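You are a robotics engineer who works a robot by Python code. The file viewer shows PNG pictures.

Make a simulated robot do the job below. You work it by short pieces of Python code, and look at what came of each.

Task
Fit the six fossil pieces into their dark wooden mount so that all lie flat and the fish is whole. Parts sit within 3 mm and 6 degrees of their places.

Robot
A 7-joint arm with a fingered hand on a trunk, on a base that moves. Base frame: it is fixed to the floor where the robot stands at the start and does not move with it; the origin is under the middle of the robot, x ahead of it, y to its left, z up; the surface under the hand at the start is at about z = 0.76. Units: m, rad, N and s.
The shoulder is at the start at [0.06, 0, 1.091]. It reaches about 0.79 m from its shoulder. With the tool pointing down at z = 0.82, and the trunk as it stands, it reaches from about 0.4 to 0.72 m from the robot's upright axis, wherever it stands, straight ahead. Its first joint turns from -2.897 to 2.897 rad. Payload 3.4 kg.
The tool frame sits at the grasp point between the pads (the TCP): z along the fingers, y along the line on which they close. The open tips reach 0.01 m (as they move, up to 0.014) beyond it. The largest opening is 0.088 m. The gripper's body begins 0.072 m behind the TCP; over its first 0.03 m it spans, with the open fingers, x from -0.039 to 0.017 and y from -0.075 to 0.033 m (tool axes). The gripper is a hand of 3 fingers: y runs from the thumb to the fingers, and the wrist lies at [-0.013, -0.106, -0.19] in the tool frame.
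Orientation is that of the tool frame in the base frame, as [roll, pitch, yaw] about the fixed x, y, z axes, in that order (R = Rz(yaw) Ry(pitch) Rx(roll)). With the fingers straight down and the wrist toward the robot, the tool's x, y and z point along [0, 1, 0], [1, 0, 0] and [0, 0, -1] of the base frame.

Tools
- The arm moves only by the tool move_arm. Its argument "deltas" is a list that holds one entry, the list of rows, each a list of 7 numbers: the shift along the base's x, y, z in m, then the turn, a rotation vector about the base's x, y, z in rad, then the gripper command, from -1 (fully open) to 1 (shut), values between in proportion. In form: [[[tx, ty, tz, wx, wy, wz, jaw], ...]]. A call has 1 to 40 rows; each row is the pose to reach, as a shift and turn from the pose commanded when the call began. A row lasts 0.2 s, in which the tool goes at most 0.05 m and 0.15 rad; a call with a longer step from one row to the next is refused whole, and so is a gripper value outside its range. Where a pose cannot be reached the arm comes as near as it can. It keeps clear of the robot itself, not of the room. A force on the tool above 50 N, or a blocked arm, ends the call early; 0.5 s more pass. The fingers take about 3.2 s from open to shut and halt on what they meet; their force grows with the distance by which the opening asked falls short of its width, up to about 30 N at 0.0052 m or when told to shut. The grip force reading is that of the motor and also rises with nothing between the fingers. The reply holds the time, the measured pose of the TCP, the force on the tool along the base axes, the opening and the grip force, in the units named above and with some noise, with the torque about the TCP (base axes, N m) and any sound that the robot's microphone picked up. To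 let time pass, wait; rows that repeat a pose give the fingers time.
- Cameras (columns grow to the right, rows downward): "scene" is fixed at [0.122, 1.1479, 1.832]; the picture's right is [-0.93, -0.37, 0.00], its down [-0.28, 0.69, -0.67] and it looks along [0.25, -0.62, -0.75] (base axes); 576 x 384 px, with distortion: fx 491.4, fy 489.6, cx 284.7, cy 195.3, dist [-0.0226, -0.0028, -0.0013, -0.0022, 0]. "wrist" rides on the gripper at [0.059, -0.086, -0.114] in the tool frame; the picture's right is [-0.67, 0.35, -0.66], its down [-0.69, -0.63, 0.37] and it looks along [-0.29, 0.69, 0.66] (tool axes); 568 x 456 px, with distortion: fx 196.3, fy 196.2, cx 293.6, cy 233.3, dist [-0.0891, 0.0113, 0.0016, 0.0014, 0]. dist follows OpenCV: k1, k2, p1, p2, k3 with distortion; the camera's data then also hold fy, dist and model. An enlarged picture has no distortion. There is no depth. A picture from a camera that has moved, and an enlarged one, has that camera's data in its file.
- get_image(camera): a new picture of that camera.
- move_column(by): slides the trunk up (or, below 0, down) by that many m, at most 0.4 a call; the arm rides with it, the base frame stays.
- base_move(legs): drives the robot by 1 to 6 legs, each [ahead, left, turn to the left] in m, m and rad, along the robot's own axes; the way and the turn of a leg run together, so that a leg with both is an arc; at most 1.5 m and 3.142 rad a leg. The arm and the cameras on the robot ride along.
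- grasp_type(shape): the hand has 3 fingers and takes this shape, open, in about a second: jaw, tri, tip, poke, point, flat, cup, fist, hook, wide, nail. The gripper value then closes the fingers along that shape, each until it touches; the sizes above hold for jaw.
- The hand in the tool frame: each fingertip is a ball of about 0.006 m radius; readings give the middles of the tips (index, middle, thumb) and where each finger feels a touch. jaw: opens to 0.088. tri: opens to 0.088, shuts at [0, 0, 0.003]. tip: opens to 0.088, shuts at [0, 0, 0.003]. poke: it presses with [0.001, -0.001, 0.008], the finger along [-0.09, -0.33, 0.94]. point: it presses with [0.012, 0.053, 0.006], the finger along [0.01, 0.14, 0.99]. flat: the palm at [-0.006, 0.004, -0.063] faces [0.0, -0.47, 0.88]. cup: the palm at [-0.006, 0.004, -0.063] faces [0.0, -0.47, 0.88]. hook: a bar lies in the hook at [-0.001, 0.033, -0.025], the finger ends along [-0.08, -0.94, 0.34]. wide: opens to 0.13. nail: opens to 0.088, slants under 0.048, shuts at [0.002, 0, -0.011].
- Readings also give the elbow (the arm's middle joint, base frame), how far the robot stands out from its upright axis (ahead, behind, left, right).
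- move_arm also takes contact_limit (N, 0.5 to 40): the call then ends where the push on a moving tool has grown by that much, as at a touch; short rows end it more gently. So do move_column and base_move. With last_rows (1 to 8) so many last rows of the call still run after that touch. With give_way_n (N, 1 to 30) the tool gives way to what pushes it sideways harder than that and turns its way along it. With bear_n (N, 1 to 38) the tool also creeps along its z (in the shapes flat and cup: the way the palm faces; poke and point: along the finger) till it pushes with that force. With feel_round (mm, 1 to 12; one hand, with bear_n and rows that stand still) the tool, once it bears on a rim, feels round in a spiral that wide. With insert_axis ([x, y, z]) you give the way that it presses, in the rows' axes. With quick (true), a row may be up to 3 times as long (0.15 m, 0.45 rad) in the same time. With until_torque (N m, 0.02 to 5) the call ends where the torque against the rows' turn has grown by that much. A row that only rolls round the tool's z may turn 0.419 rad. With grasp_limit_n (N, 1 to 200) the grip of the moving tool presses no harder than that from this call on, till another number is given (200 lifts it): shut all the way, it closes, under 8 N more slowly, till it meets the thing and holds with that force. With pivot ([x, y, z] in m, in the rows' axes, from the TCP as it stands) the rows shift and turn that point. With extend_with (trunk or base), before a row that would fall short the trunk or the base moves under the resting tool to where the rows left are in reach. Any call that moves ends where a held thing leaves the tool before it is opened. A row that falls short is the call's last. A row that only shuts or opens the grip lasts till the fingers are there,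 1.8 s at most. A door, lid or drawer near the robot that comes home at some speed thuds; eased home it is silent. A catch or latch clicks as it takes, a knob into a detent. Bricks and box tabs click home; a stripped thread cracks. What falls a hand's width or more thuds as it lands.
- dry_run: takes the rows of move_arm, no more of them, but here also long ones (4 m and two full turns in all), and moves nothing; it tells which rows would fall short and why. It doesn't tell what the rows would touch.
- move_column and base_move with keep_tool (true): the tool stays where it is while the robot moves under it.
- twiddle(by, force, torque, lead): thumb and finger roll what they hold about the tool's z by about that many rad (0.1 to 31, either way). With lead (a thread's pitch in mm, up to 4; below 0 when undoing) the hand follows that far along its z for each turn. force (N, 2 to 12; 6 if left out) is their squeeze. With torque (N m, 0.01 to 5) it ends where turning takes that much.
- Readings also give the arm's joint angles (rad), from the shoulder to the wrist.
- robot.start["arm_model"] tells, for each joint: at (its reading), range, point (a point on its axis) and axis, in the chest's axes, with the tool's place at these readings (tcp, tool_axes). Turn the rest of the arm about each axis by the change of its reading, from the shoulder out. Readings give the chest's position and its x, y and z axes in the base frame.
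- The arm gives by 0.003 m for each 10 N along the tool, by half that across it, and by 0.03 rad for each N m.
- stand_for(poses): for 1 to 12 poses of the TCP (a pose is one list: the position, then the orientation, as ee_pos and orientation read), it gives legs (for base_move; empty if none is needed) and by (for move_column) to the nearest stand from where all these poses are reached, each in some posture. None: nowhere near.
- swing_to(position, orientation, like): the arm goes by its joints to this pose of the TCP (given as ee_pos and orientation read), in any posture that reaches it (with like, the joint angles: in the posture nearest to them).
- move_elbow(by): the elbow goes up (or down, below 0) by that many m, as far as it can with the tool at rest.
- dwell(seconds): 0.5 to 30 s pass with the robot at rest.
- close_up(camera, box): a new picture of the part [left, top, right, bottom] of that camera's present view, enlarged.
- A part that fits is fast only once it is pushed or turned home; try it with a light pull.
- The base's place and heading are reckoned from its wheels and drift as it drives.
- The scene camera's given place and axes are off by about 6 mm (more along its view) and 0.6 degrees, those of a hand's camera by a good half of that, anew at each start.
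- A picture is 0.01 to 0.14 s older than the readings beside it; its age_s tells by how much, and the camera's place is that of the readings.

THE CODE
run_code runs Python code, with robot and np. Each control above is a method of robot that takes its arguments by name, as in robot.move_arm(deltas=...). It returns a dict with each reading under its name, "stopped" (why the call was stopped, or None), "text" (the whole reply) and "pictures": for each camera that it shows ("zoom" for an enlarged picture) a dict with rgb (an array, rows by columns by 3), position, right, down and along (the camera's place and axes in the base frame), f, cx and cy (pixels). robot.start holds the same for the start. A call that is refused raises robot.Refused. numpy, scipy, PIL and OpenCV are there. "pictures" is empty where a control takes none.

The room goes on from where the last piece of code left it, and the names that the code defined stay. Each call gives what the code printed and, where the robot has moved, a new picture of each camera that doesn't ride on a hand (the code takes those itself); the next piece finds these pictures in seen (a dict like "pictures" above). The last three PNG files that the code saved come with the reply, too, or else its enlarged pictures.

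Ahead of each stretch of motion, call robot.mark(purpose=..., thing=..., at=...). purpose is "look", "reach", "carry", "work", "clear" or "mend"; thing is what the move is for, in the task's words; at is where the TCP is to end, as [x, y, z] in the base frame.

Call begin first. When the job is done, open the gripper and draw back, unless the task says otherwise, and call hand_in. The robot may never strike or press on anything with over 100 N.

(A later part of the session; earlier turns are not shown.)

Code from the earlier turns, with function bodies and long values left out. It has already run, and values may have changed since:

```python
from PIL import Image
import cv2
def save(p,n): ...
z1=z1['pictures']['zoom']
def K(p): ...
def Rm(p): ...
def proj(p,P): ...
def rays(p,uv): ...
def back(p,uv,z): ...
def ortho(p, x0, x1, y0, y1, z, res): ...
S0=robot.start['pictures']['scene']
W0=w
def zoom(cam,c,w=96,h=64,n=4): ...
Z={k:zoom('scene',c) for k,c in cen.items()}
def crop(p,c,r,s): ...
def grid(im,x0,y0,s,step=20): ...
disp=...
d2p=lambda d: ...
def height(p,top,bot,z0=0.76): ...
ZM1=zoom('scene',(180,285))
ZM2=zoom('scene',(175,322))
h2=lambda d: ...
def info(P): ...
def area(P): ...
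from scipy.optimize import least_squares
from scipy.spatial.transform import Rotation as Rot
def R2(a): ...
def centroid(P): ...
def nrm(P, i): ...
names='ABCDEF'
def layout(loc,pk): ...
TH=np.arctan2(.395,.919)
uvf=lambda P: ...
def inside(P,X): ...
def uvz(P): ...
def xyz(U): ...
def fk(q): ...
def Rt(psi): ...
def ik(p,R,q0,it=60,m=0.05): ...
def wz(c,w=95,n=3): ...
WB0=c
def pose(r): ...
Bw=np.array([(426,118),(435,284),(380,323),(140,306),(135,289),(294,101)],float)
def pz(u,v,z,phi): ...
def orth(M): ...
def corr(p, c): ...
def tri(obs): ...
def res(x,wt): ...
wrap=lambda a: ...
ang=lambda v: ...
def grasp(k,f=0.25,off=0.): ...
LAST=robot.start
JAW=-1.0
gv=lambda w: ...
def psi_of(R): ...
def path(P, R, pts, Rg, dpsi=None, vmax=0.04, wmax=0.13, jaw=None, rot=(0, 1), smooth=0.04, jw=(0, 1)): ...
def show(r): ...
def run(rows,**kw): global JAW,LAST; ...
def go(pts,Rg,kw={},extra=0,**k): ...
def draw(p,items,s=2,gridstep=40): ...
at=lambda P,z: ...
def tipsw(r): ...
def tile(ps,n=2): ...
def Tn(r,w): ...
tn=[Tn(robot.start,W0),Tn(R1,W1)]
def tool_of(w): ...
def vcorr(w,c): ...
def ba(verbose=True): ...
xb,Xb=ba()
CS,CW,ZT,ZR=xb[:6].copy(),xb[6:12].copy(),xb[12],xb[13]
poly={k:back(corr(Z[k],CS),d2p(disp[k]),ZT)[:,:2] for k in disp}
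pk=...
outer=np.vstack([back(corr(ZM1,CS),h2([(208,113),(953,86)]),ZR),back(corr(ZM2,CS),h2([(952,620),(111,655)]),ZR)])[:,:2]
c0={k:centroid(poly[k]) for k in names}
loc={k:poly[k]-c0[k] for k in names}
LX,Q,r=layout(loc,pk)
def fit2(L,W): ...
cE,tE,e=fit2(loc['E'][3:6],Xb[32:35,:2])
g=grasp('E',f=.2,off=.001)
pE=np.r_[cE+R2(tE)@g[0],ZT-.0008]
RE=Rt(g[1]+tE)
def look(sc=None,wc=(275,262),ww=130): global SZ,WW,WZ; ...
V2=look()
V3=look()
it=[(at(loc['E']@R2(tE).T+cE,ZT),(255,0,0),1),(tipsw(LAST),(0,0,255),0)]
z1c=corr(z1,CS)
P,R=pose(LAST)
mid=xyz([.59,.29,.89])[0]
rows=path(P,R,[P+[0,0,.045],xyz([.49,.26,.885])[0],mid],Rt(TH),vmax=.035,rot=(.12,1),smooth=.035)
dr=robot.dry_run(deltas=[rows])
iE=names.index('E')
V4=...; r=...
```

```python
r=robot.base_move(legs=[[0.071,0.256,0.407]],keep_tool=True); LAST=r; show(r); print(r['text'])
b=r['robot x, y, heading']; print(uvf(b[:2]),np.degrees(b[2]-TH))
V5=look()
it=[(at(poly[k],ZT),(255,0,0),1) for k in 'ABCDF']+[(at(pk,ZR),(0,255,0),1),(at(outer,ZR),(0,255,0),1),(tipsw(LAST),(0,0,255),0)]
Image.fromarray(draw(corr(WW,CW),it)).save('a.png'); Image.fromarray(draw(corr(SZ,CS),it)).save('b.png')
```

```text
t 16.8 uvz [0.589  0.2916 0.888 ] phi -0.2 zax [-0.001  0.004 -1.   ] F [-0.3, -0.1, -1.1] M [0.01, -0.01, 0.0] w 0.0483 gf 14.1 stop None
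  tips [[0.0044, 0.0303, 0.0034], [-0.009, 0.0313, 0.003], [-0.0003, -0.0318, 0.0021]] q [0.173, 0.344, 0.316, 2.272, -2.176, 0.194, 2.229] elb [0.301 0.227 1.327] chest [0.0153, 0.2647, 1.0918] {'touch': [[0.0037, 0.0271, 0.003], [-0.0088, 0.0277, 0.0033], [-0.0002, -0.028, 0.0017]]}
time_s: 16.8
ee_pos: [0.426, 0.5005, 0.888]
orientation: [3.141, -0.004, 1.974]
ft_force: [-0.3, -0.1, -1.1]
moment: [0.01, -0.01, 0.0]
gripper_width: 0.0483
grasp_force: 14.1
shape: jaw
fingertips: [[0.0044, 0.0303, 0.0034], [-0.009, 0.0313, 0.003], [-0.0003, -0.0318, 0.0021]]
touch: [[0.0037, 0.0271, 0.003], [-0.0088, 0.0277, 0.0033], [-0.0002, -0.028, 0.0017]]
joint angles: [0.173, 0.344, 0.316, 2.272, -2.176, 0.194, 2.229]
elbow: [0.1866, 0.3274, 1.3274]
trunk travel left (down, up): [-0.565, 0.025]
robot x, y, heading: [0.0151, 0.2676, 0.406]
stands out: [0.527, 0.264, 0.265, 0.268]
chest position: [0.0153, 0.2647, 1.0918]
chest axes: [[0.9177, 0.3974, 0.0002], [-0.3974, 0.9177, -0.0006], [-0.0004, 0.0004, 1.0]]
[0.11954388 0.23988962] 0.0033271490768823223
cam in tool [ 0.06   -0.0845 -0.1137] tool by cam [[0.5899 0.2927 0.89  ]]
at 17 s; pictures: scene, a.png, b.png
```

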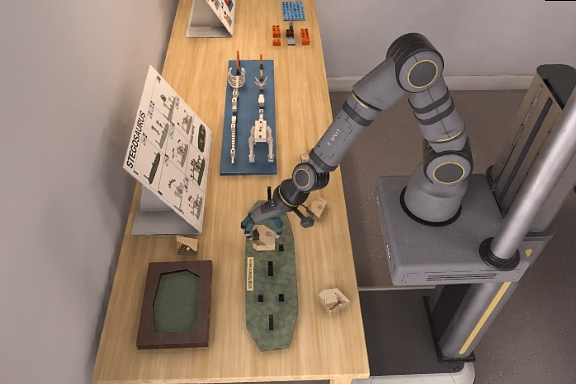

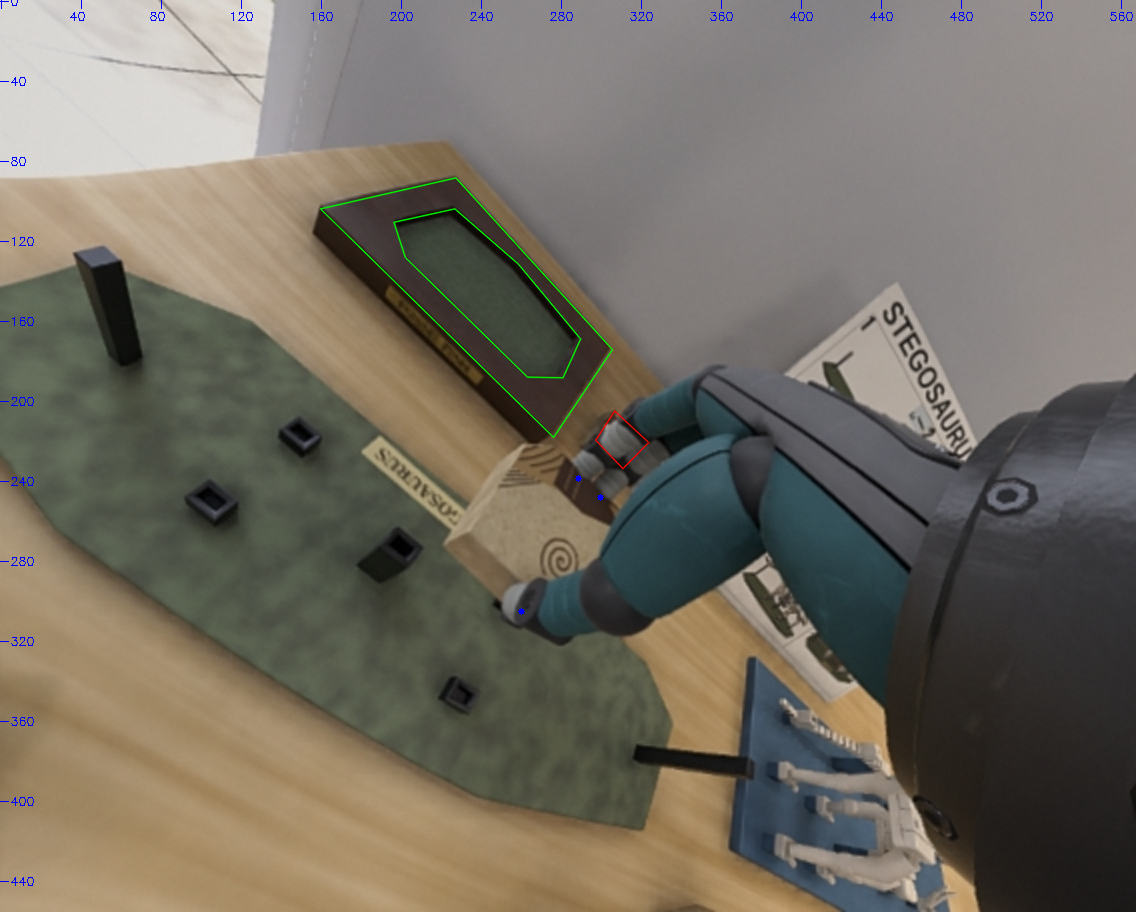

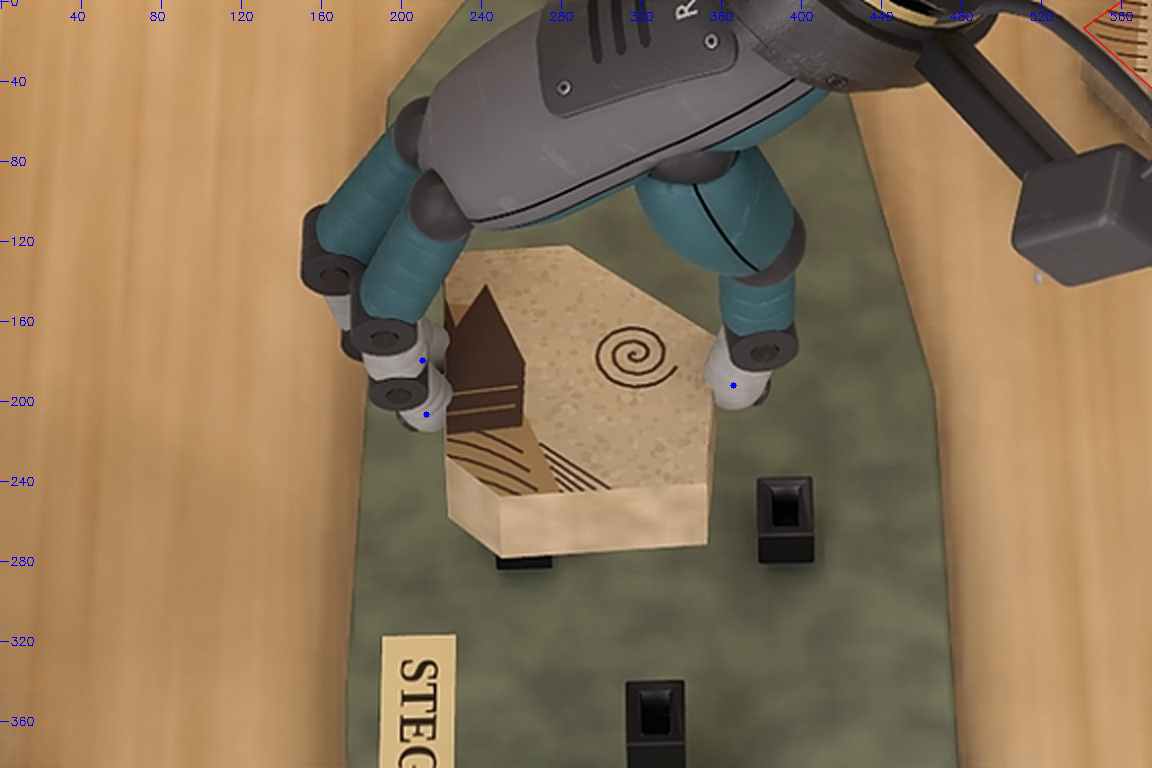

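```python
from scipy.ndimage import map_coordinates, gaussian_filter1d
def samp(im,uv): 
    if im.ndim==2: return map_coordinates(im,[uv[...,1],uv[...,0]],order=1,mode='nearest')
    return np.stack([samp(im[...,c],uv) for c in range(3)],-1)
def edgepts(p,A,B,win,step=.002,end=.002,minc=2.,occ=()):
    # image points of the strongest edge near the segment A-B
    L=np.linalg.norm(B-A); t=np.arange(end,L-end+1e-9,step)/L
    if len(t)==0: return np.zeros((0,2))
    X=A+t[:,None]*(B-A); ok=(X-p['position'])@p['along']>.03; X=X[ok]
    if len(X)==0: return np.zeros((0,2))
    u=proj(p,X); d=proj(p,X+(B-A)*1e-3)-u; d/=np.linalg.norm(d,axis=1)[:,None]; n=np.c_[-d[:,1],d[:,0]]
    H,W=p['rgb'].shape[:2]; m=(u[:,0]>win+3)&(u[:,0]<W-win-4)&(u[:,1]>win+3)&(u[:,1]<H-win-4)
    for hull in occ: m&=np.array([cv2.pointPolygonTest(hull,(float(a),float(b)),True)<-win*.7 for a,b in u],bool)
    u,d,n=u[m],d[m],n[m]
    if len(u)==0: return u
    s=np.arange(-win,win+.01,.25); im=p['rgb'].astype(np.float32)
    pr=np.mean([samp(im,u[:,None]+s[None,:,None]*n[:,None]+k*d[:,None]) for k in range(-3,4)],0)
    gr=np.linalg.norm(gaussian_filter1d(pr,4,axis=1,order=1),axis=2)*4; j=gr.argmax(1)
    ok=(gr.max(1)>minc)&(j>1)&(j<len(s)-2)
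    return (u+s[j][:,None]*n)[ok]
def linres(p,A,B,pts):
    r=rays(p,pts); n=np.cross(A-p['position'],B-p['position']); nc=Rm(p)@n
    return (r@n)/np.hypot(nc[0],nc[1])*p['f']
def segs(P): return [(P[i],P[(i+1)%len(P)]) for i in range(len(P))]
def hull(p,X): return cv2.convexHull(proj(p,X).astype(np.float32))
HM=np.array([(235,330),(243,296),(285,278),(300,250),(283,228),(310,200),(352,178),(420,190),(480,222),(525,192),(568,183),(568,456),(440,456),(440,355),(385,290),(320,325),(280,340)],float)
def onhand(p,pts):
    if len(pts)==0: return np.zeros(0,bool)
    q=dict(W0); q.update({k:p[k] for k in ('position','right','down','along')})
    u=proj(q,p['position']+rays(p,pts)); return np.array([cv2.pointPolygonTest(HM.astype(np.float32),(float(a),float(b)),False)>=0 for a,b in u])
def wc(p,c): return corr(vcorr(p,c),CW)
def prism(k,T): L=loc[k]; return np.vstack([at(L,0),at(L,-.02)])@T[1].T+T[0]
def regmount(ps,c=None,solids=(),held=None,wins=(14,6,3)):
    c=np.zeros(6) if c is None else c.copy(); S=segs(at(pk,ZR))+segs(at(outer,ZR))
    for win in wins:
        ob=[]
        for p in ps:
            q=wc(p,c); occ=[hull(q,X) for X in solids]+([hull(wc(p,np.zeros(6)),held)] if held is not None else [])
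            for i,(A,B) in enumerate(S):
                e=edgepts(q,A,B,win,occ=occ); e=e[~onhand(q,e)]
                if len(e)>2: ob.append((p,i,e))
        f=lambda c:np.concatenate([linres(wc(p,c),*S[i],e) for p,i,e in ob]+[c/[.01,.01,.003,.005,.005,.02]*.5])
        s=least_squares(f,c,x_scale=1e-3,loss='cauchy',f_scale=max(win/5,.8)); c=s.x
    out={}
    for p,i,e in ob: out.setdefault(i,[]).extend(linres(wc(p,c),*S[i],e))
    print('view corr uvz mm',(uvz(c[:3])[0]*1e3).round(2),'rot',(c[3:]*1e3).round(1),{i:(len(v),round(float(np.median(v)),1)) for i,v in out.items()})
    return c,ob
def chroma(p):
    im=cv2.GaussianBlur(p['rgb'].astype(np.float32),(0,0),1.); return ((im[...,0]-im[...,2])/(im[...,0]+1)>.17).astype(np.uint8)
RES=.00025
gx,gy=np.meshgrid(np.arange(-.05,.05,RES),np.arange(-.05,.05,RES),indexing='ij'); G=np.c_[gx.ravel(),gy.ravel(),np.zeros(gx.size)]
def rect(p,T,im=None):
    uv=proj(p,G@T[1].T+T[0]).astype(np.float32)
    return cv2.remap(p['rgb'] if im is None else im,uv[:,0].reshape(gx.shape),uv[:,1].reshape(gx.shape),cv2.INTER_LINEAR)
def inmask(k,m): P=loc[k]; return np.all([(G[:,:2]-P[i])@nrm(P,i)<-m for i in range(len(P))],0).reshape(gx.shape)
def mblur(I,M,s): return cv2.GaussianBlur(I*M,(0,0),s)/(cv2.GaussianBlur(M,(0,0),s)+1e-6)
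def Rz(a): return Rot.from_rotvec([0,0,a]).as_matrix()
TPL={k:rect(corr(Z[k],CS),(np.r_[c0[k],ZT],np.eye(3)))[...,1].astype(np.float32) for k in names}
def match(k,p,T,sig=(4,2,1.2),mode=cv2.MOTION_EUCLIDEAN):
    # local points of the piece and where the picture shows them
    I=rect(p,T)[...,1].astype(np.float32); V=cv2.erode(rect(p,T,chroma(p)*255)//255,np.ones((7,7),np.uint8)).astype(np.float32)
    M0=inmask(k,.0012).astype(np.float32); x=np.zeros(3); c=np.array([200.,200.]); IJ=np.stack(np.meshgrid(np.arange(400),np.arange(400),indexing='ij'),-1)-c
    def warp(A,x): q=(IJ@R2(x[2]).T+c+x[:2]).astype(np.float32); return cv2.remap(A,q[...,1],q[...,0],cv2.INTER_LINEAR)
    def nz(A,M,s): return mblur(A,M,s)/(mblur(A,M,14)+1)-1
    M=M0*V; a=nz(TPL[k],M0,2)*M0; b=nz(I,V*inmask(k,-.001),2)*V*inmask(k,-.001)
    cc=cv2.matchTemplate(b.astype(np.float32),a[14:-14,14:-14].astype(np.float32),cv2.TM_CCORR); x[:2]=np.array(np.unravel_index(cc.argmax(),cc.shape))-14
    for s in sig[1:]:
        for _ in range(8):
            M=M0*(warp(V,x)>.99); a=nz(TPL[k],M,s); b=nz(warp(I,x),M,s if p['f']>2500 else np.hypot(s,1.3)); m=cv2.erode(M,np.ones((3,3)))>0
            b*=a[m].std()/b[m].std(); gi,gj=np.gradient((a+b)/2); J=np.c_[gi[m],gj[m],-gi[m]*IJ[m][:,1]+gj[m]*IJ[m][:,0]]; e=(a-b)[m]
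            w=1/(1+(e/(2*e.std()))**2); d=np.linalg.lstsq(J*w[:,None],e*w,rcond=None)[0]; x[:2]+=R2(x[2])@d[:2]; x[2]+=d[2]
    ncc=np.corrcoef(a[m],b[m])[0,1]; wt=(gi**2+gj**2)[m]; mu=np.average(IJ[m],0,wt); C=np.cov(IJ[m].T,aweights=wt); ev,U=np.linalg.eigh(C)
    L=np.array([mu+sg*U[:,i]*np.sqrt(2*ev[i]) for i in (0,1) for sg in (1,-1)]); Lw=L@R2(x[2]).T+x[:2]
    return at(L*RES,0),proj(p,at(Lw*RES,0)@T[1].T+T[0]),ncc
def fitpiece(k,ps,T,sz=.003,st=.02,n=2):
    T0=T
    for _ in range(n):
        ms=[match(k,p,T) for p in ps]
        mk=lambda x:(T0[0]+x[:3],Rot.from_rotvec(x[3:]).as_matrix()@T0[1])
        def f(x):
            T=mk(x); return np.concatenate([((proj(p,L@T[1].T+T[0])-uv)*np.linalg.norm(T[0]-p['position'])/p['f']/1e-4).ravel() for p,(L,uv,_) in zip(ps,ms)]+[[x[2]/sz,x[3]/st,x[4]/st]])
        s=least_squares(f,np.zeros(6),x_scale=1e-3); T=mk(s.x)
    print(k,'ncc',[round(m[2],2) for m in ms],'d uvz mm',(uvz(s.x[:3])[0]*1e3).round(2),'rot deg',np.degrees(uvz(s.x[3:])[0]).round(2),'rms',(s.fun[:-3].std()*.1).round(2))
    return T
# held piece E, in the tool frame
TE=fitpiece('E',[corr(V3['SZ'],CS)],(np.r_[cE,ZT],Rz(tE)),1e-5,1e-5)
TEw=fitpiece('E',[corr(V3['WZ'],CW)],TE,1e-5,1e-5)
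def rel(W,T): P,R=tool_of(W); return R.T@(T[0]-P),R.T@T[1]
def absT(W,H): P,R=tool_of(W); return P+R@H[0],R@H[1]
HE=rel(V3['W'],TEw)
MZ=[wz((205,125),115),wz((262,175),115)]
c5,ob5=regmount(MZ,held=prism('E',absT(WW,HE)))
T5=fitpiece('E',[wc(WZ,c5),corr(SZ,CS)],absT(vcorr(WW,c5),HE),st=.005)
def items(k,T): X=prism(k,T); n=len(X)//2; return [(X[:n],(255,0,0),1),(X[n:],(255,255,0),1)]
MI=lambda:[(at(pk,ZR),(0,255,0),1),(at(outer,ZR),(0,255,0),1)]
Image.fromarray(draw(wc(WZ,c5),items('E',T5))).save('a.png'); Image.fromarray(draw(corr(SZ,CS),items('E',T5))).save('b.png'); Image.fromarray(draw(wc(MZ[0],c5),MI()+[(at(pk,ZR-.01),(255,255,0),1)])).save('c.png')
```

```text
E ncc [np.float64(0.99)] d uvz mm [ 0.08 -0.35 -0.  ] rot deg [ 0.   -0.   -0.18] rms 0.0
E ncc [np.float64(0.96)] d uvz mm [ 0.39 -0.39  0.  ] rot deg [ 0.    0.   -0.08] rms 0.0
view corr uvz mm [-1.06 -1.86 -0.96] rot [-1.  -4.9  3.4] {2: (100, 0.5), 3: (16, 1.0), 4: (36, -0.5), 5: (34, 0.8), 6: (52, 0.8), 8: (133, -0.5), 9: (78, 0.0), 10: (110, -0.2), 0: (31, 0.6), 1: (19, 0.3), 7: (78, -0.2)}
E ncc [np.float64(0.97), np.float64(0.99)] d uvz mm [-1.74  0.38  1.58] rot deg [0.05 0.09 0.  ] rms 0.06
at 17 s; pictures: a.png, b.png, c.png
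```

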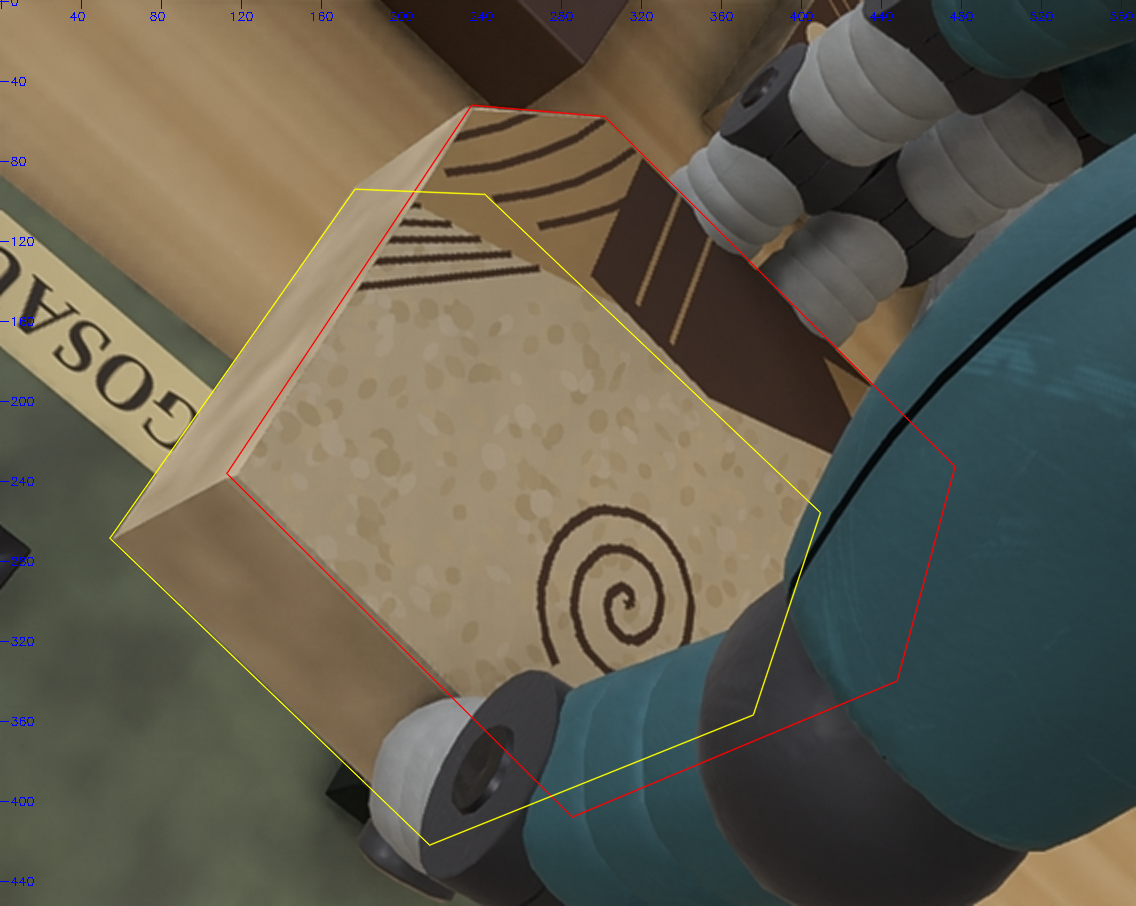

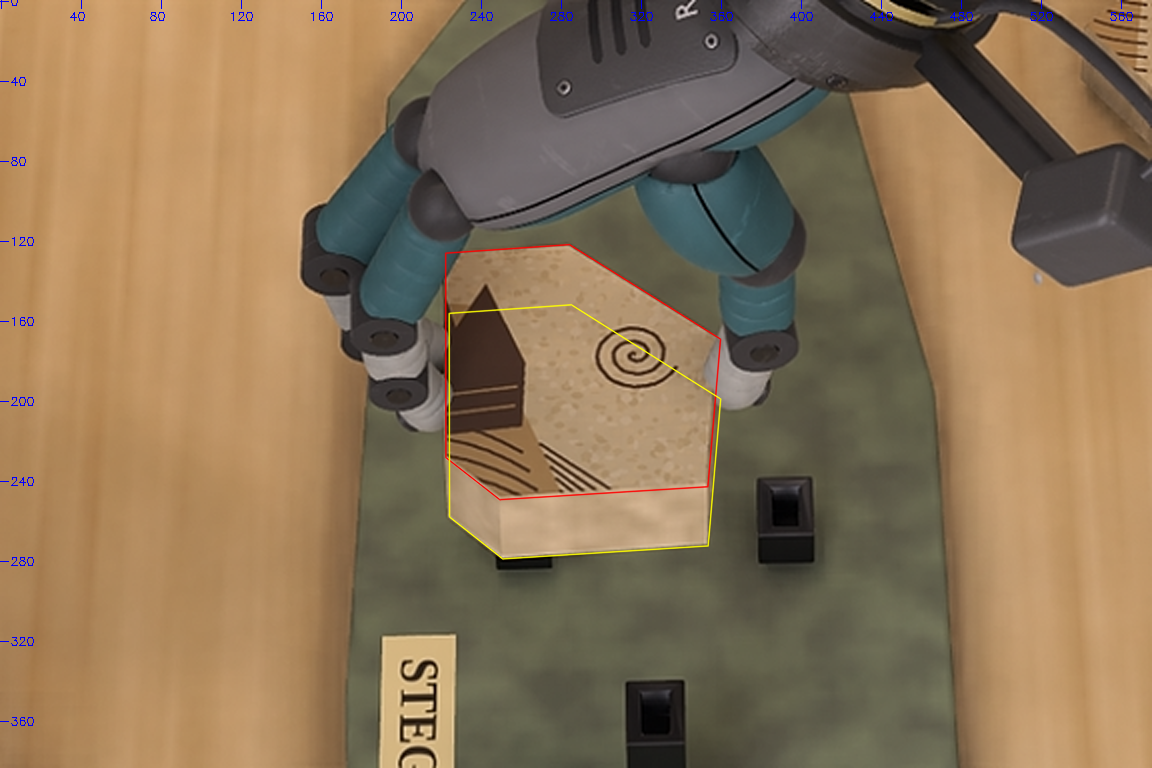

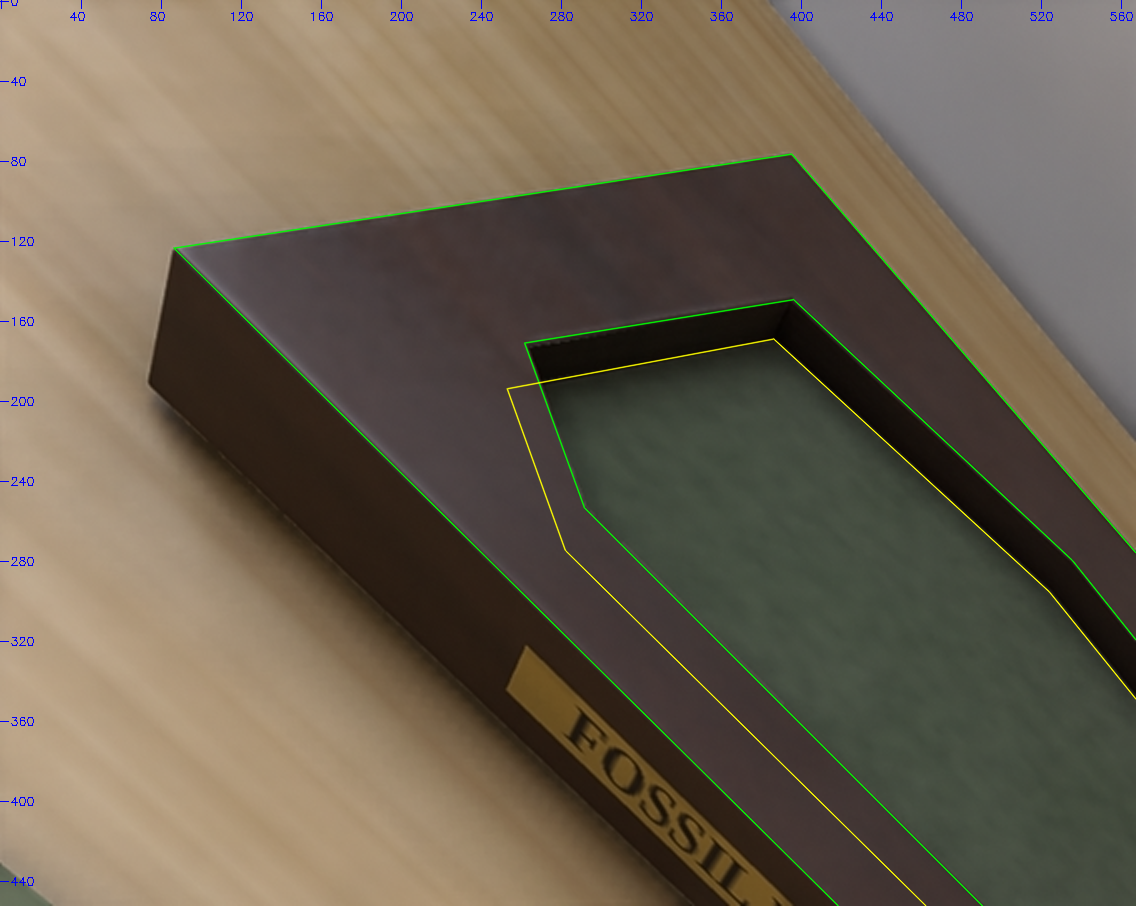

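```python
OUT=dict(E=(-.0005,-.0005),C=(-.0006,0),F=(-.0005,.0005),D=(.0004,.0007),A=(.0004,-.0007),B=(0,0))
def target(k,du=0,dv=0,dz=0):
    i=names.index(k); return np.r_[LX[3*i:3*i+2],ZR+.01]+xyz([du+OUT[k][0],dv+OUT[k][1],dz])[0],Rz(LX[3*i+2])
def toolfor(Tdes,Tnow):
    # reading-frame tool pose that takes the held piece from Tnow to Tdes
    P,R=pose(LAST); D=Tdes[1]@Tnow[1].T; Pt=P+OFF
    return Tdes[0]+D@(Pt-Tnow[0])-OFF,D@R
OFF=c5[:3]*[1,1,0]
Pg,Rg=toolfor(target('E',.005,.005,.005),T5); print(uvz(Pg),Rg[:,2])
r=go([Pg+xyz([-.05,-.012,.055])[0],Pg+[0,0,.028],Pg],Rg,vmax=.03,rot=(0,.75),smooth=.022)
def atmount(k,H,solids=(),boxes=((190,170),(250,215),(230,290),(130,200)),c=None):
    global MZ,VC
    V=look(); MZ=[wz(b,140,2) for b in boxes]+[WZ]; V['MZ']=MZ
    VC,ob=regmount(MZ,c=np.r_[OFF,0,0,0] if c is None else c,solids=solids,held=prism(k,absT(WW,H))); V['c']=VC
    T=fitpiece(k,[wc(WZ,VC),corr(SZ,CS)],absT(vcorr(WW,VC),H),st=.01); V['T']=T; report(k,T)
    return V
def report(k,T):
    t=target(k); print(k,'off target uvz mm',(uvz(T[0]-t[0])[0]*1e3).round(2),'deg',np.degrees(uvz(Rot.from_matrix(T[1]@t[1].T).as_rotvec())[0]).round(2))
V6=atmount('E',HE)
it=items('E',V6['T'])+MI()
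Image.fromarray(draw(wc(WW,VC),it)).save('a.png'); Image.fromarray(draw(corr(SZ,CS),it)).save('b.png'); Image.fromarray(draw(wc(WZ,VC),it)).save('c.png')
```

```text
[[0.78592853 0.35387352 0.80169945]] [-0.00297877 -0.00672979 -0.99997292]
t 19.4 uvz [0.785  0.3535 0.8026] phi 6.5 zax [-0.002 -0.006 -1.   ] F [0.1, -0.2, -1.7] M [0.01, 0.0, 0.02] w 0.048 gf 14.4 stop None
  tips [[0.0044, 0.0303, 0.0034], [-0.009, 0.0313, 0.003], [0.0011, -0.0312, 0.0029]] q [0.075, 1.199, 0.445, 1.124, -1.096, 0.365, 0.798] elb [0.435 0.237 1.157] chest [0.0157, 0.265, 1.0913] {'touch': [[0.0055, 0.0278, 0.0026], [-0.0091, 0.0266, 0.0028], [0.0004, -0.0283, 0.0017]], "joints allow a turn about the tool's z of": [0.873, -0.873]}
cam in tool [ 0.0603 -0.085  -0.1118] tool by cam [[0.7848 0.3545 0.8025]]
view corr uvz mm [-0.8  -2.16  1.71] rot [-2.1  2.3  5.4] {2: (107, 0.1), 3: (31, 0.1), 4: (36, -0.5), 5: (39, 1.7), 10: (54, -0.3), 6: (25, 0.8), 8: (50, -0.1)}
E ncc [np.float64(0.94), np.float64(0.99)] d uvz mm [-0.59  0.84 -0.44] rot deg [ 0.01  0.23 -0.71] rms 0.21
E off target uvz mm [4.57 4.83 4.46] deg [-0.1   0.63 -0.6 ]
at 19 s; pictures: scene, a.png, b.png, c.png
```

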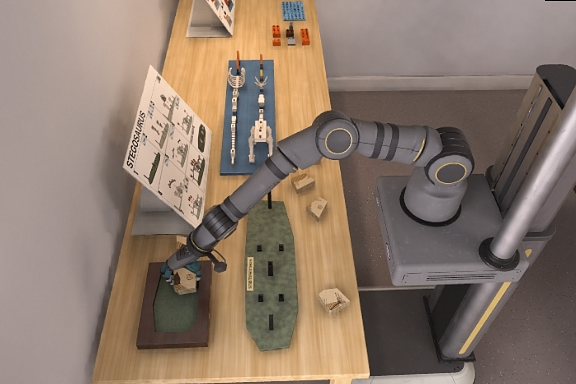

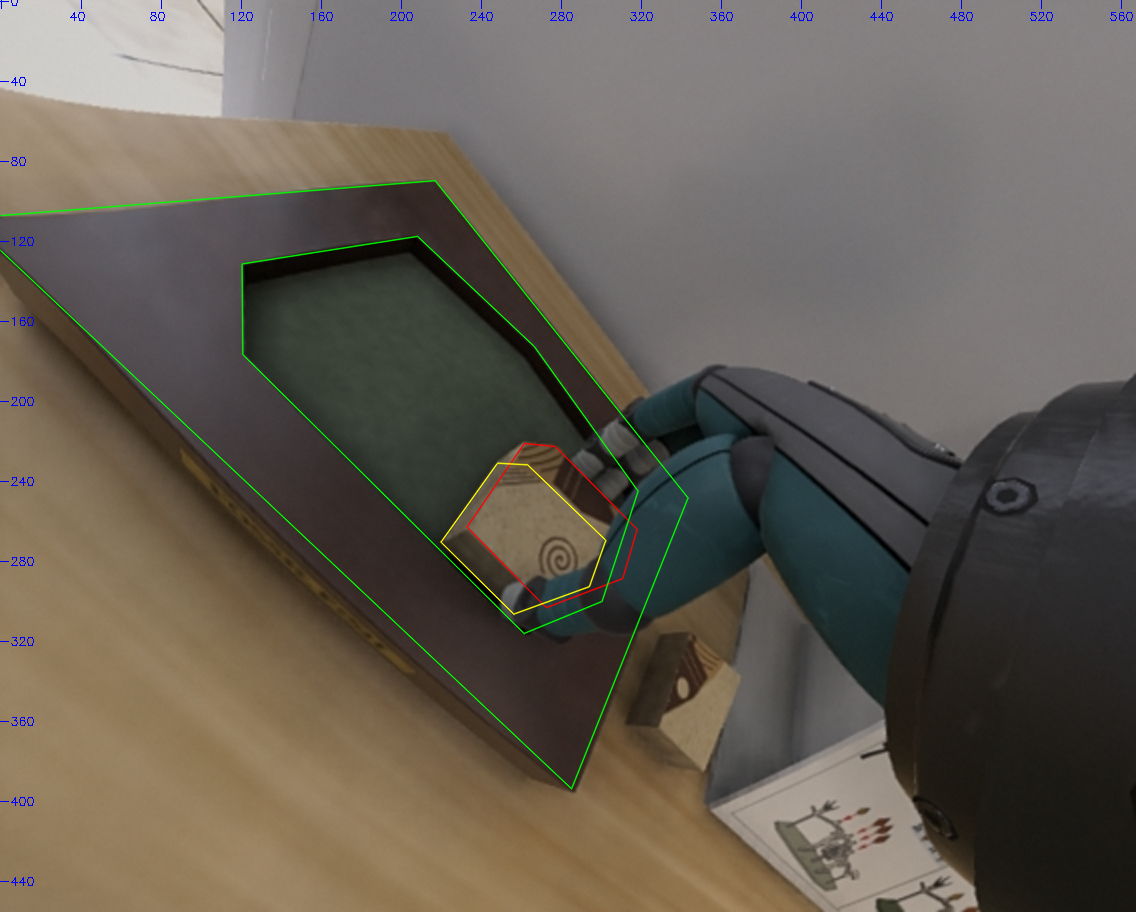

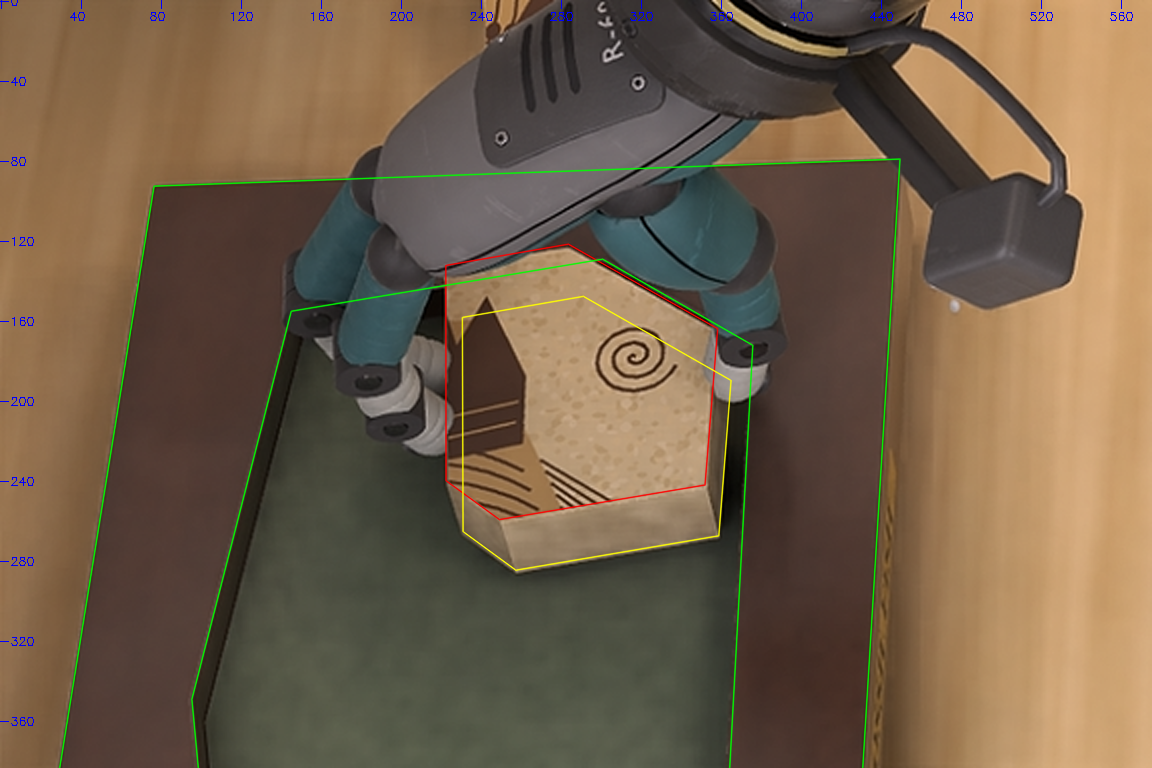

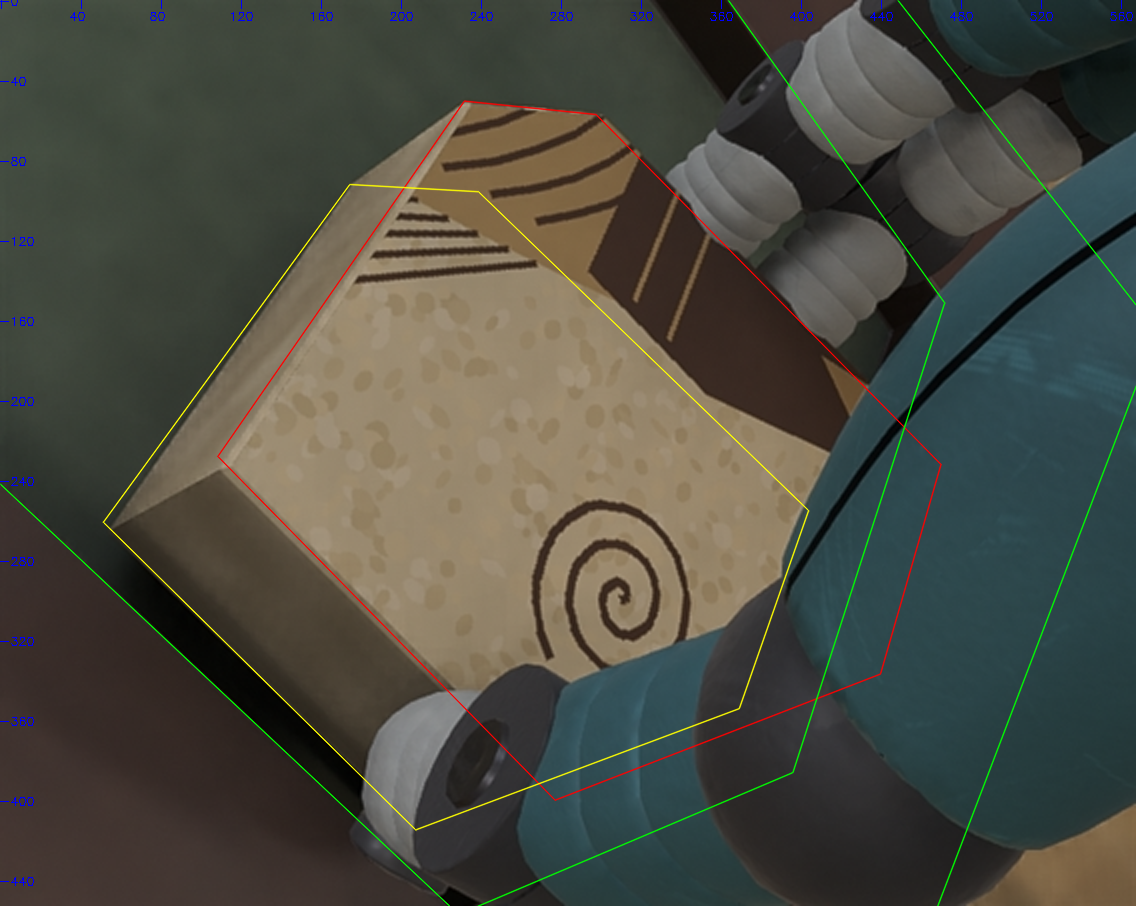

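```python
T=V6['T']
Ta=fitpiece('E',[corr(SZ,CS)],T,1e-5,1e-5,3); report('E',Ta)
Tb=fitpiece('E',[wc(WZ,VC)],T,1e-5,1e-5,3); report('E',Tb)
Tb=fitpiece('E',[wc(WZ,VC)],Ta,1e-5,1e-5,3); report('E',Tb)
ims=[rect(corr(Z['E'],CS),(np.r_[c0['E'],ZT],np.eye(3))),rect(corr(SZ,CS),Ta),rect(wc(WZ,VC),Tb)]
ms=[ims[0]*inmask('E',.0012)[...,None],ims[1]*rect(corr(SZ,CS),Ta,chroma(SZ))[...,None],ims[2]*rect(wc(WZ,VC),Tb,chroma(WZ))[...,None]]
Image.fromarray(np.vstack([np.hstack(ims),np.hstack(ms)])).save('a.png')
```

```text
E ncc [np.float64(0.99)] d uvz mm [-0.29  0.59 -0.  ] rot deg [ 0.    0.   -0.02] rms 0.0
E off target uvz mm [4.28 5.42 4.46] deg [-0.1   0.63 -0.62]
E ncc [np.float64(0.94)] d uvz mm [ 0.53 -0.56  0.  ] rot deg [-0.   -0.    0.13] rms 0.0
E off target uvz mm [5.1  4.26 4.46] deg [-0.1   0.63 -0.47]
E ncc [np.float64(0.94)] d uvz mm [ 0.82 -1.16 -0.  ] rot deg [-0.    0.    0.15] rms 0.0
E off target uvz mm [5.1  4.26 4.46] deg [-0.1   0.63 -0.47]
at 19 s; pictures: a.png
```

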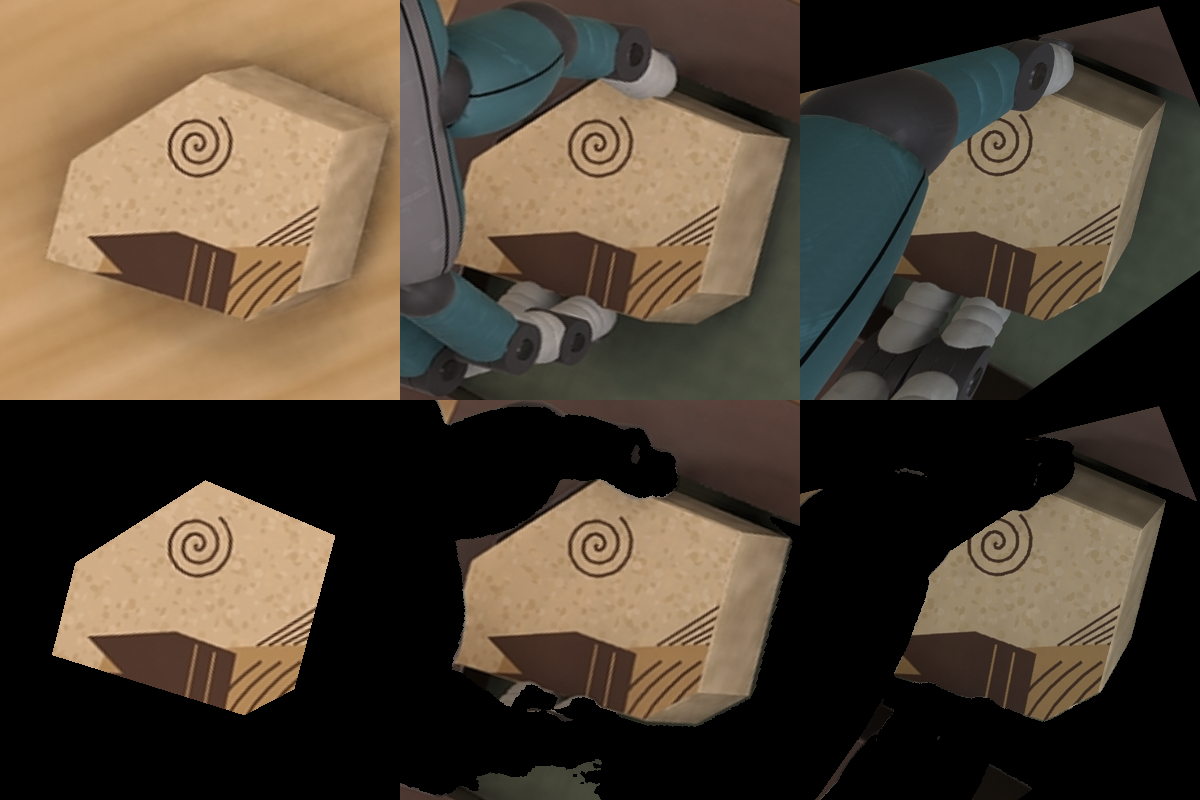

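```python
IJ=np.stack(np.meshgrid(np.arange(400),np.arange(400),indexing='ij'),-1)-200.
def match(k,p,T,sig=(2,1.3)):
    I=rect(p,T)[...,1].astype(np.float32); V=cv2.erode(rect(p,T,chroma(p)*255)//255,np.ones((7,7),np.uint8)).astype(np.float32)
    M0=inmask(k,.0012).astype(np.float32); A=np.eye(2)
    def warp(B): q=(IJ@A.T+200+t).astype(np.float32); return cv2.remap(B,q[...,1],q[...,0],cv2.INTER_LINEAR)
    def nz(B,M,s): return mblur(B,M,s)/(mblur(B,M,14)+1)-1
    a=nz(TPL[k],M0,2)*M0; Mb=V*inmask(k,-.001); b=nz(I,Mb,2)*Mb
    cc=cv2.matchTemplate(b.astype(np.float32),a[14:-14,14:-14].astype(np.float32),cv2.TM_CCORR); t=np.array(np.unravel_index(cc.argmax(),cc.shape))-14.
    for s in sig:
        for it in range(8):
            M=M0*(warp(V)>.99); a=nz(TPL[k],M,s); b=nz(warp(I),M,s if p['f']>2500 else np.hypot(s,1.3)); m=cv2.erode(M,np.ones((3,3)))>0
            b*=a[m].std()/b[m].std(); gi,gj=np.gradient((a+b)/2); X=IJ[m]; gi,gj=gi[m],gj[m]; e=(a-b)[m]; w=1/(1+(e/(2*e.std()))**2)
            if s==sig[0] and it<4:
                J=np.c_[gi,gj,-gi*X[:,1]+gj*X[:,0]]; d=np.linalg.lstsq(J*w[:,None],e*w,rcond=None)[0]; t=t+A@d[:2]; A=A@R2(d[2])
            else:
                J=np.c_[gi,gj,gi[:,None]*X,gj[:,None]*X]; d=np.linalg.lstsq(J*w[:,None],e*w,rcond=None)[0]; t=t+A@d[:2]; A=A@(np.eye(2)+d[2:].reshape(2,2))
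    ncc=float(np.corrcoef(a[m],b[m])[0,1]); wt=gi**2+gj**2; mu=np.average(X,0,wt); ev,U=np.linalg.eigh(np.cov(X.T,aweights=wt))
    L=np.array([mu+sg*U[:,i]*np.sqrt(2*ev[i]) for i in (0,1) for sg in (1,-1)]); Lw=L@A.T+t
    global LA; LA=A
    return at(L*RES,0),proj(p,at(Lw*RES,0)@T[1].T+T[0]),ncc
for n,p,T in [('V2s',corr(V2['SZ'],CS),TE),('V2w',corr(V2['WZ'],CW),TE),('V3w',corr(V3['WZ'],CW),TE),('V4w',corr(V4['WZ'],CW),absT(V4['W'],HE)),('V5w',corr(V5['WZ'],CW),absT(V5['W'],HE)),('V5s',corr(V5['SZ'],CS),T5),('V6w',corr(V6['WZ'],CW),absT(V6['W'],HE)),('V6s',corr(V6['SZ'],CS),Ta)]:
    m=match('E',p,T); print(n,round(m[2],3),np.linalg.svd(LA)[1].round(4),LA.round(4).tolist())
MZ=V6['MZ']+[wz(b,110,2) for b in ((275,375),(58,115),(205,100),(340,350))]; V6['MZ']=MZ
VC,ob=regmount(MZ,c=VC,held=prism('E',absT(WW,HE)))
for p,i,e in ob: print([n for n,q in enumerate(MZ) if q is p],i,len(e),np.median(linres(wc(p,VC),*(segs(at(pk,ZR))+segs(at(outer,ZR)))[i],e)).round(1),end='; ')
T=fitpiece('E',[wc(WZ,VC),corr(SZ,CS)],absT(vcorr(WW,VC),HE),st=.03); report('E',T)
TA=fitpiece('A',[wc(MZ[-1],VC)],(np.r_[c0['A'],ZT],np.eye(3)),1e-5,1e-5); print(LA)
Image.fromarray(np.vstack([np.hstack([draw(wc(p,VC),MI()+items('A',(np.r_[c0['A'],ZT],np.eye(3))),1)[:450] for p in MZ[i:i+2]]) for i in (5,7)])).save('a.png')
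```

```text
V2s 0.994 [1.0002 0.9984] [[0.9997, 0.0067], [-0.005, 0.9988]]
V2w 0.974 [1.0096 1.0066] [[1.0094, 0.0069], [-0.0057, 1.0067]]
V3w 0.974 [1.011  1.0079] [[1.0109, 0.001], [-0.0005, 1.008]]
V4w 0.975 [1.0099 0.9988] [[1.008, 0.0072], [0.0011, 1.0007]]
V5w 0.978 [1.0156 1.0086] [[1.0155, 0.0002], [-0.0017, 1.0087]]
V5s 0.994 [0.9991 0.9952] [[0.9981, -0.0019], [-0.0015, 0.9962]]
V6w 0.978 [1.0147 1.0088] [[1.0144, 0.0067], [-0.0094, 1.0091]]
V6s 0.995 [1.0049 0.9968] [[0.9988, -0.0037], [-0.0034, 1.0029]]
view corr uvz mm [ 0.07 -1.49  0.06] rot [ 4.5 -3.7  9.3] {2: (105, 0.2), 3: (31, 0.3), 4: (66, -1.2), 5: (53, 1.8), 10: (85, 0.0), 6: (24, 1.6), 8: (96, -0.7), 7: (50, 0.0), 9: (64, -0.7)}
[0] 2 18 -0.2; [0] 3 16 0.3; [0] 4 36 -1.2; [0] 5 29 1.8; [0] 10 22 0.0; [1] 2 14 0.4; [1] 5 9 1.8; [1] 6 24 1.6; [1] 10 30 -0.1; [2] 2 28 0.7; [2] 8 26 -1.5; [3] 2 31 -0.0; [3] 3 15 0.3; [3] 8 26 1.3; [4] 2 14 1.2; [5] 7 24 0.0; [5] 8 33 -1.0; [6] 8 11 0.6; [6] 9 24 1.2; [7] 4 30 -1.4; [7] 5 15 1.8; [7] 9 40 -1.4; [7] 10 33 0.0; [8] 7 26 0.0; E ncc [0.98, 0.99] d uvz mm [-1.72  0.8   1.31] rot deg [-0.02 -0.09 -0.59] rms 0.04
E off target uvz mm [4.3  5.47 4.59] deg [ 0.08 -0.15 -0.27]
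A ncc [0.99] d uvz mm [ 0.46  0.79 -0.  ] rot deg [0.   0.   0.24] rms 0.03
[[0.9955578  0.00321935]
 [0.00182848 0.99711631]]
at 19 s; pictures: a.png
```

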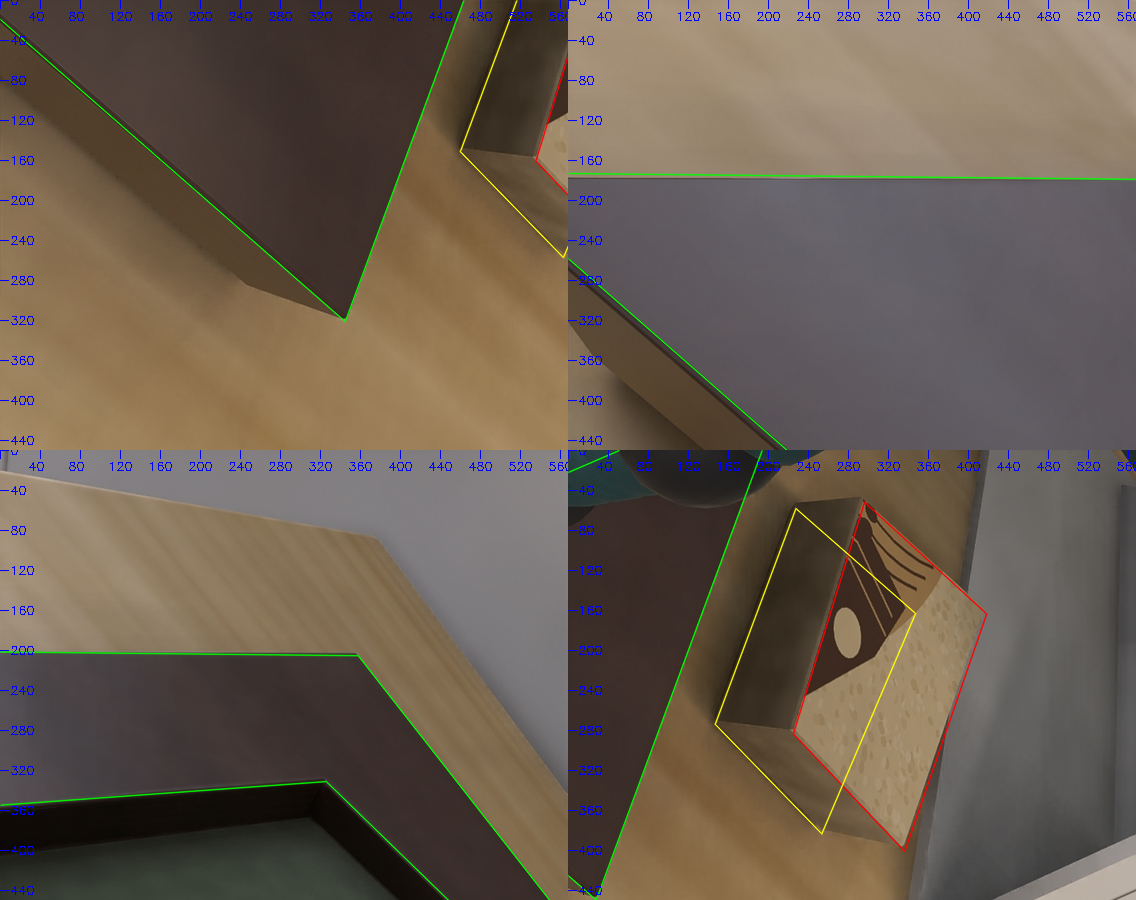

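```python
HE=rel(vcorr(WW,VC),T); V6['T']=T; V6['c']=VC; OFF=VC[:3]*[1,1,0]
def settle(k,T,hs=(.0035,.0025,.0015,.0006,-.0002,-.001),fr=(.55,1,1,1,1,1),lim=2.5,level=False):
    P,R=pose(LAST); t=target(k); D=Rot.from_matrix(t[1]@T[1].T).as_rotvec()
    if not level: D[:2]=0
    Pg,Rg=toolfor((t[0],Rot.from_rotvec(D).as_matrix()@T[1]),T); d=Pg-P
    rows=[[float(d[0]*f),float(d[1]*f),float(d[2]+h),*map(float,D*f),JAW] for h,f in zip(hs,fr)]
    return run(rows,contact_limit=lim)
r=settle('E',T)
BX=((190,170),(250,215),(230,290),(130,200),(275,375),(205,100))
V7=atmount('E',HE,boxes=BX,c=VC)
it=items('E',V7['T'])+MI()
Image.fromarray(draw(corr(SZ,CS),[])).save('b.png'); Image.fromarray(draw(wc(WZ,VC),it)).save('c.png')
```

```text
t 21.2 uvz [0.7809 0.3485 0.8003] phi 6.5 zax [-0.002 -0.006 -1.   ] F [0.1, 1.4, 0.0] M [0.02, 0.01, 0.03] w 0.048 gf 13.9 stop stopped in row 6: the force on the tool changed by as much as was asked; the commanded pose now lies on the row's line, as far along as the tool got
  tips [[0.0044, 0.0303, 0.0034], [-0.009, 0.0313, 0.003], [0.0011, -0.0306, 0.0025]] q [0.082, 1.185, 0.426, 1.157, -1.103, 0.34, 0.815] elb [0.431 0.229 1.158] chest [0.0156, 0.265, 1.0913] {'touch': [[0.005, 0.0275, 0.0027], [-0.0082, 0.0274, 0.0027], [0.0001, -0.028, 0.0016]], "joints allow a turn about the tool's z of": [1.047, -0.873], 'stopped in row 6': "the force on the tool changed by as much as was asked; the commanded pose now lies on the row's line, as far along as the tool got"}
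cam in tool [ 0.0578 -0.084  -0.1122] tool by cam [[0.7819 0.347  0.8007]]
view corr uvz mm [-0.8   0.64 -0.83] rot [ 3.2 -6.3  8.6] {2: (91, 0.3), 3: (35, 0.1), 4: (72, -1.1), 5: (61, 1.6), 10: (92, -0.1), 6: (27, 1.4), 8: (98, -0.6), 7: (21, -0.1), 9: (46, -0.6)}
E ncc [0.98, 1.0] d uvz mm [-0.11  0.22  0.37] rot deg [0.1  0.17 0.08] rms 0.04
E off target uvz mm [0.42 0.34 2.25] deg [ 0.02 -0.06 -0.19]
at 21 s; pictures: scene, b.png, c.png
```

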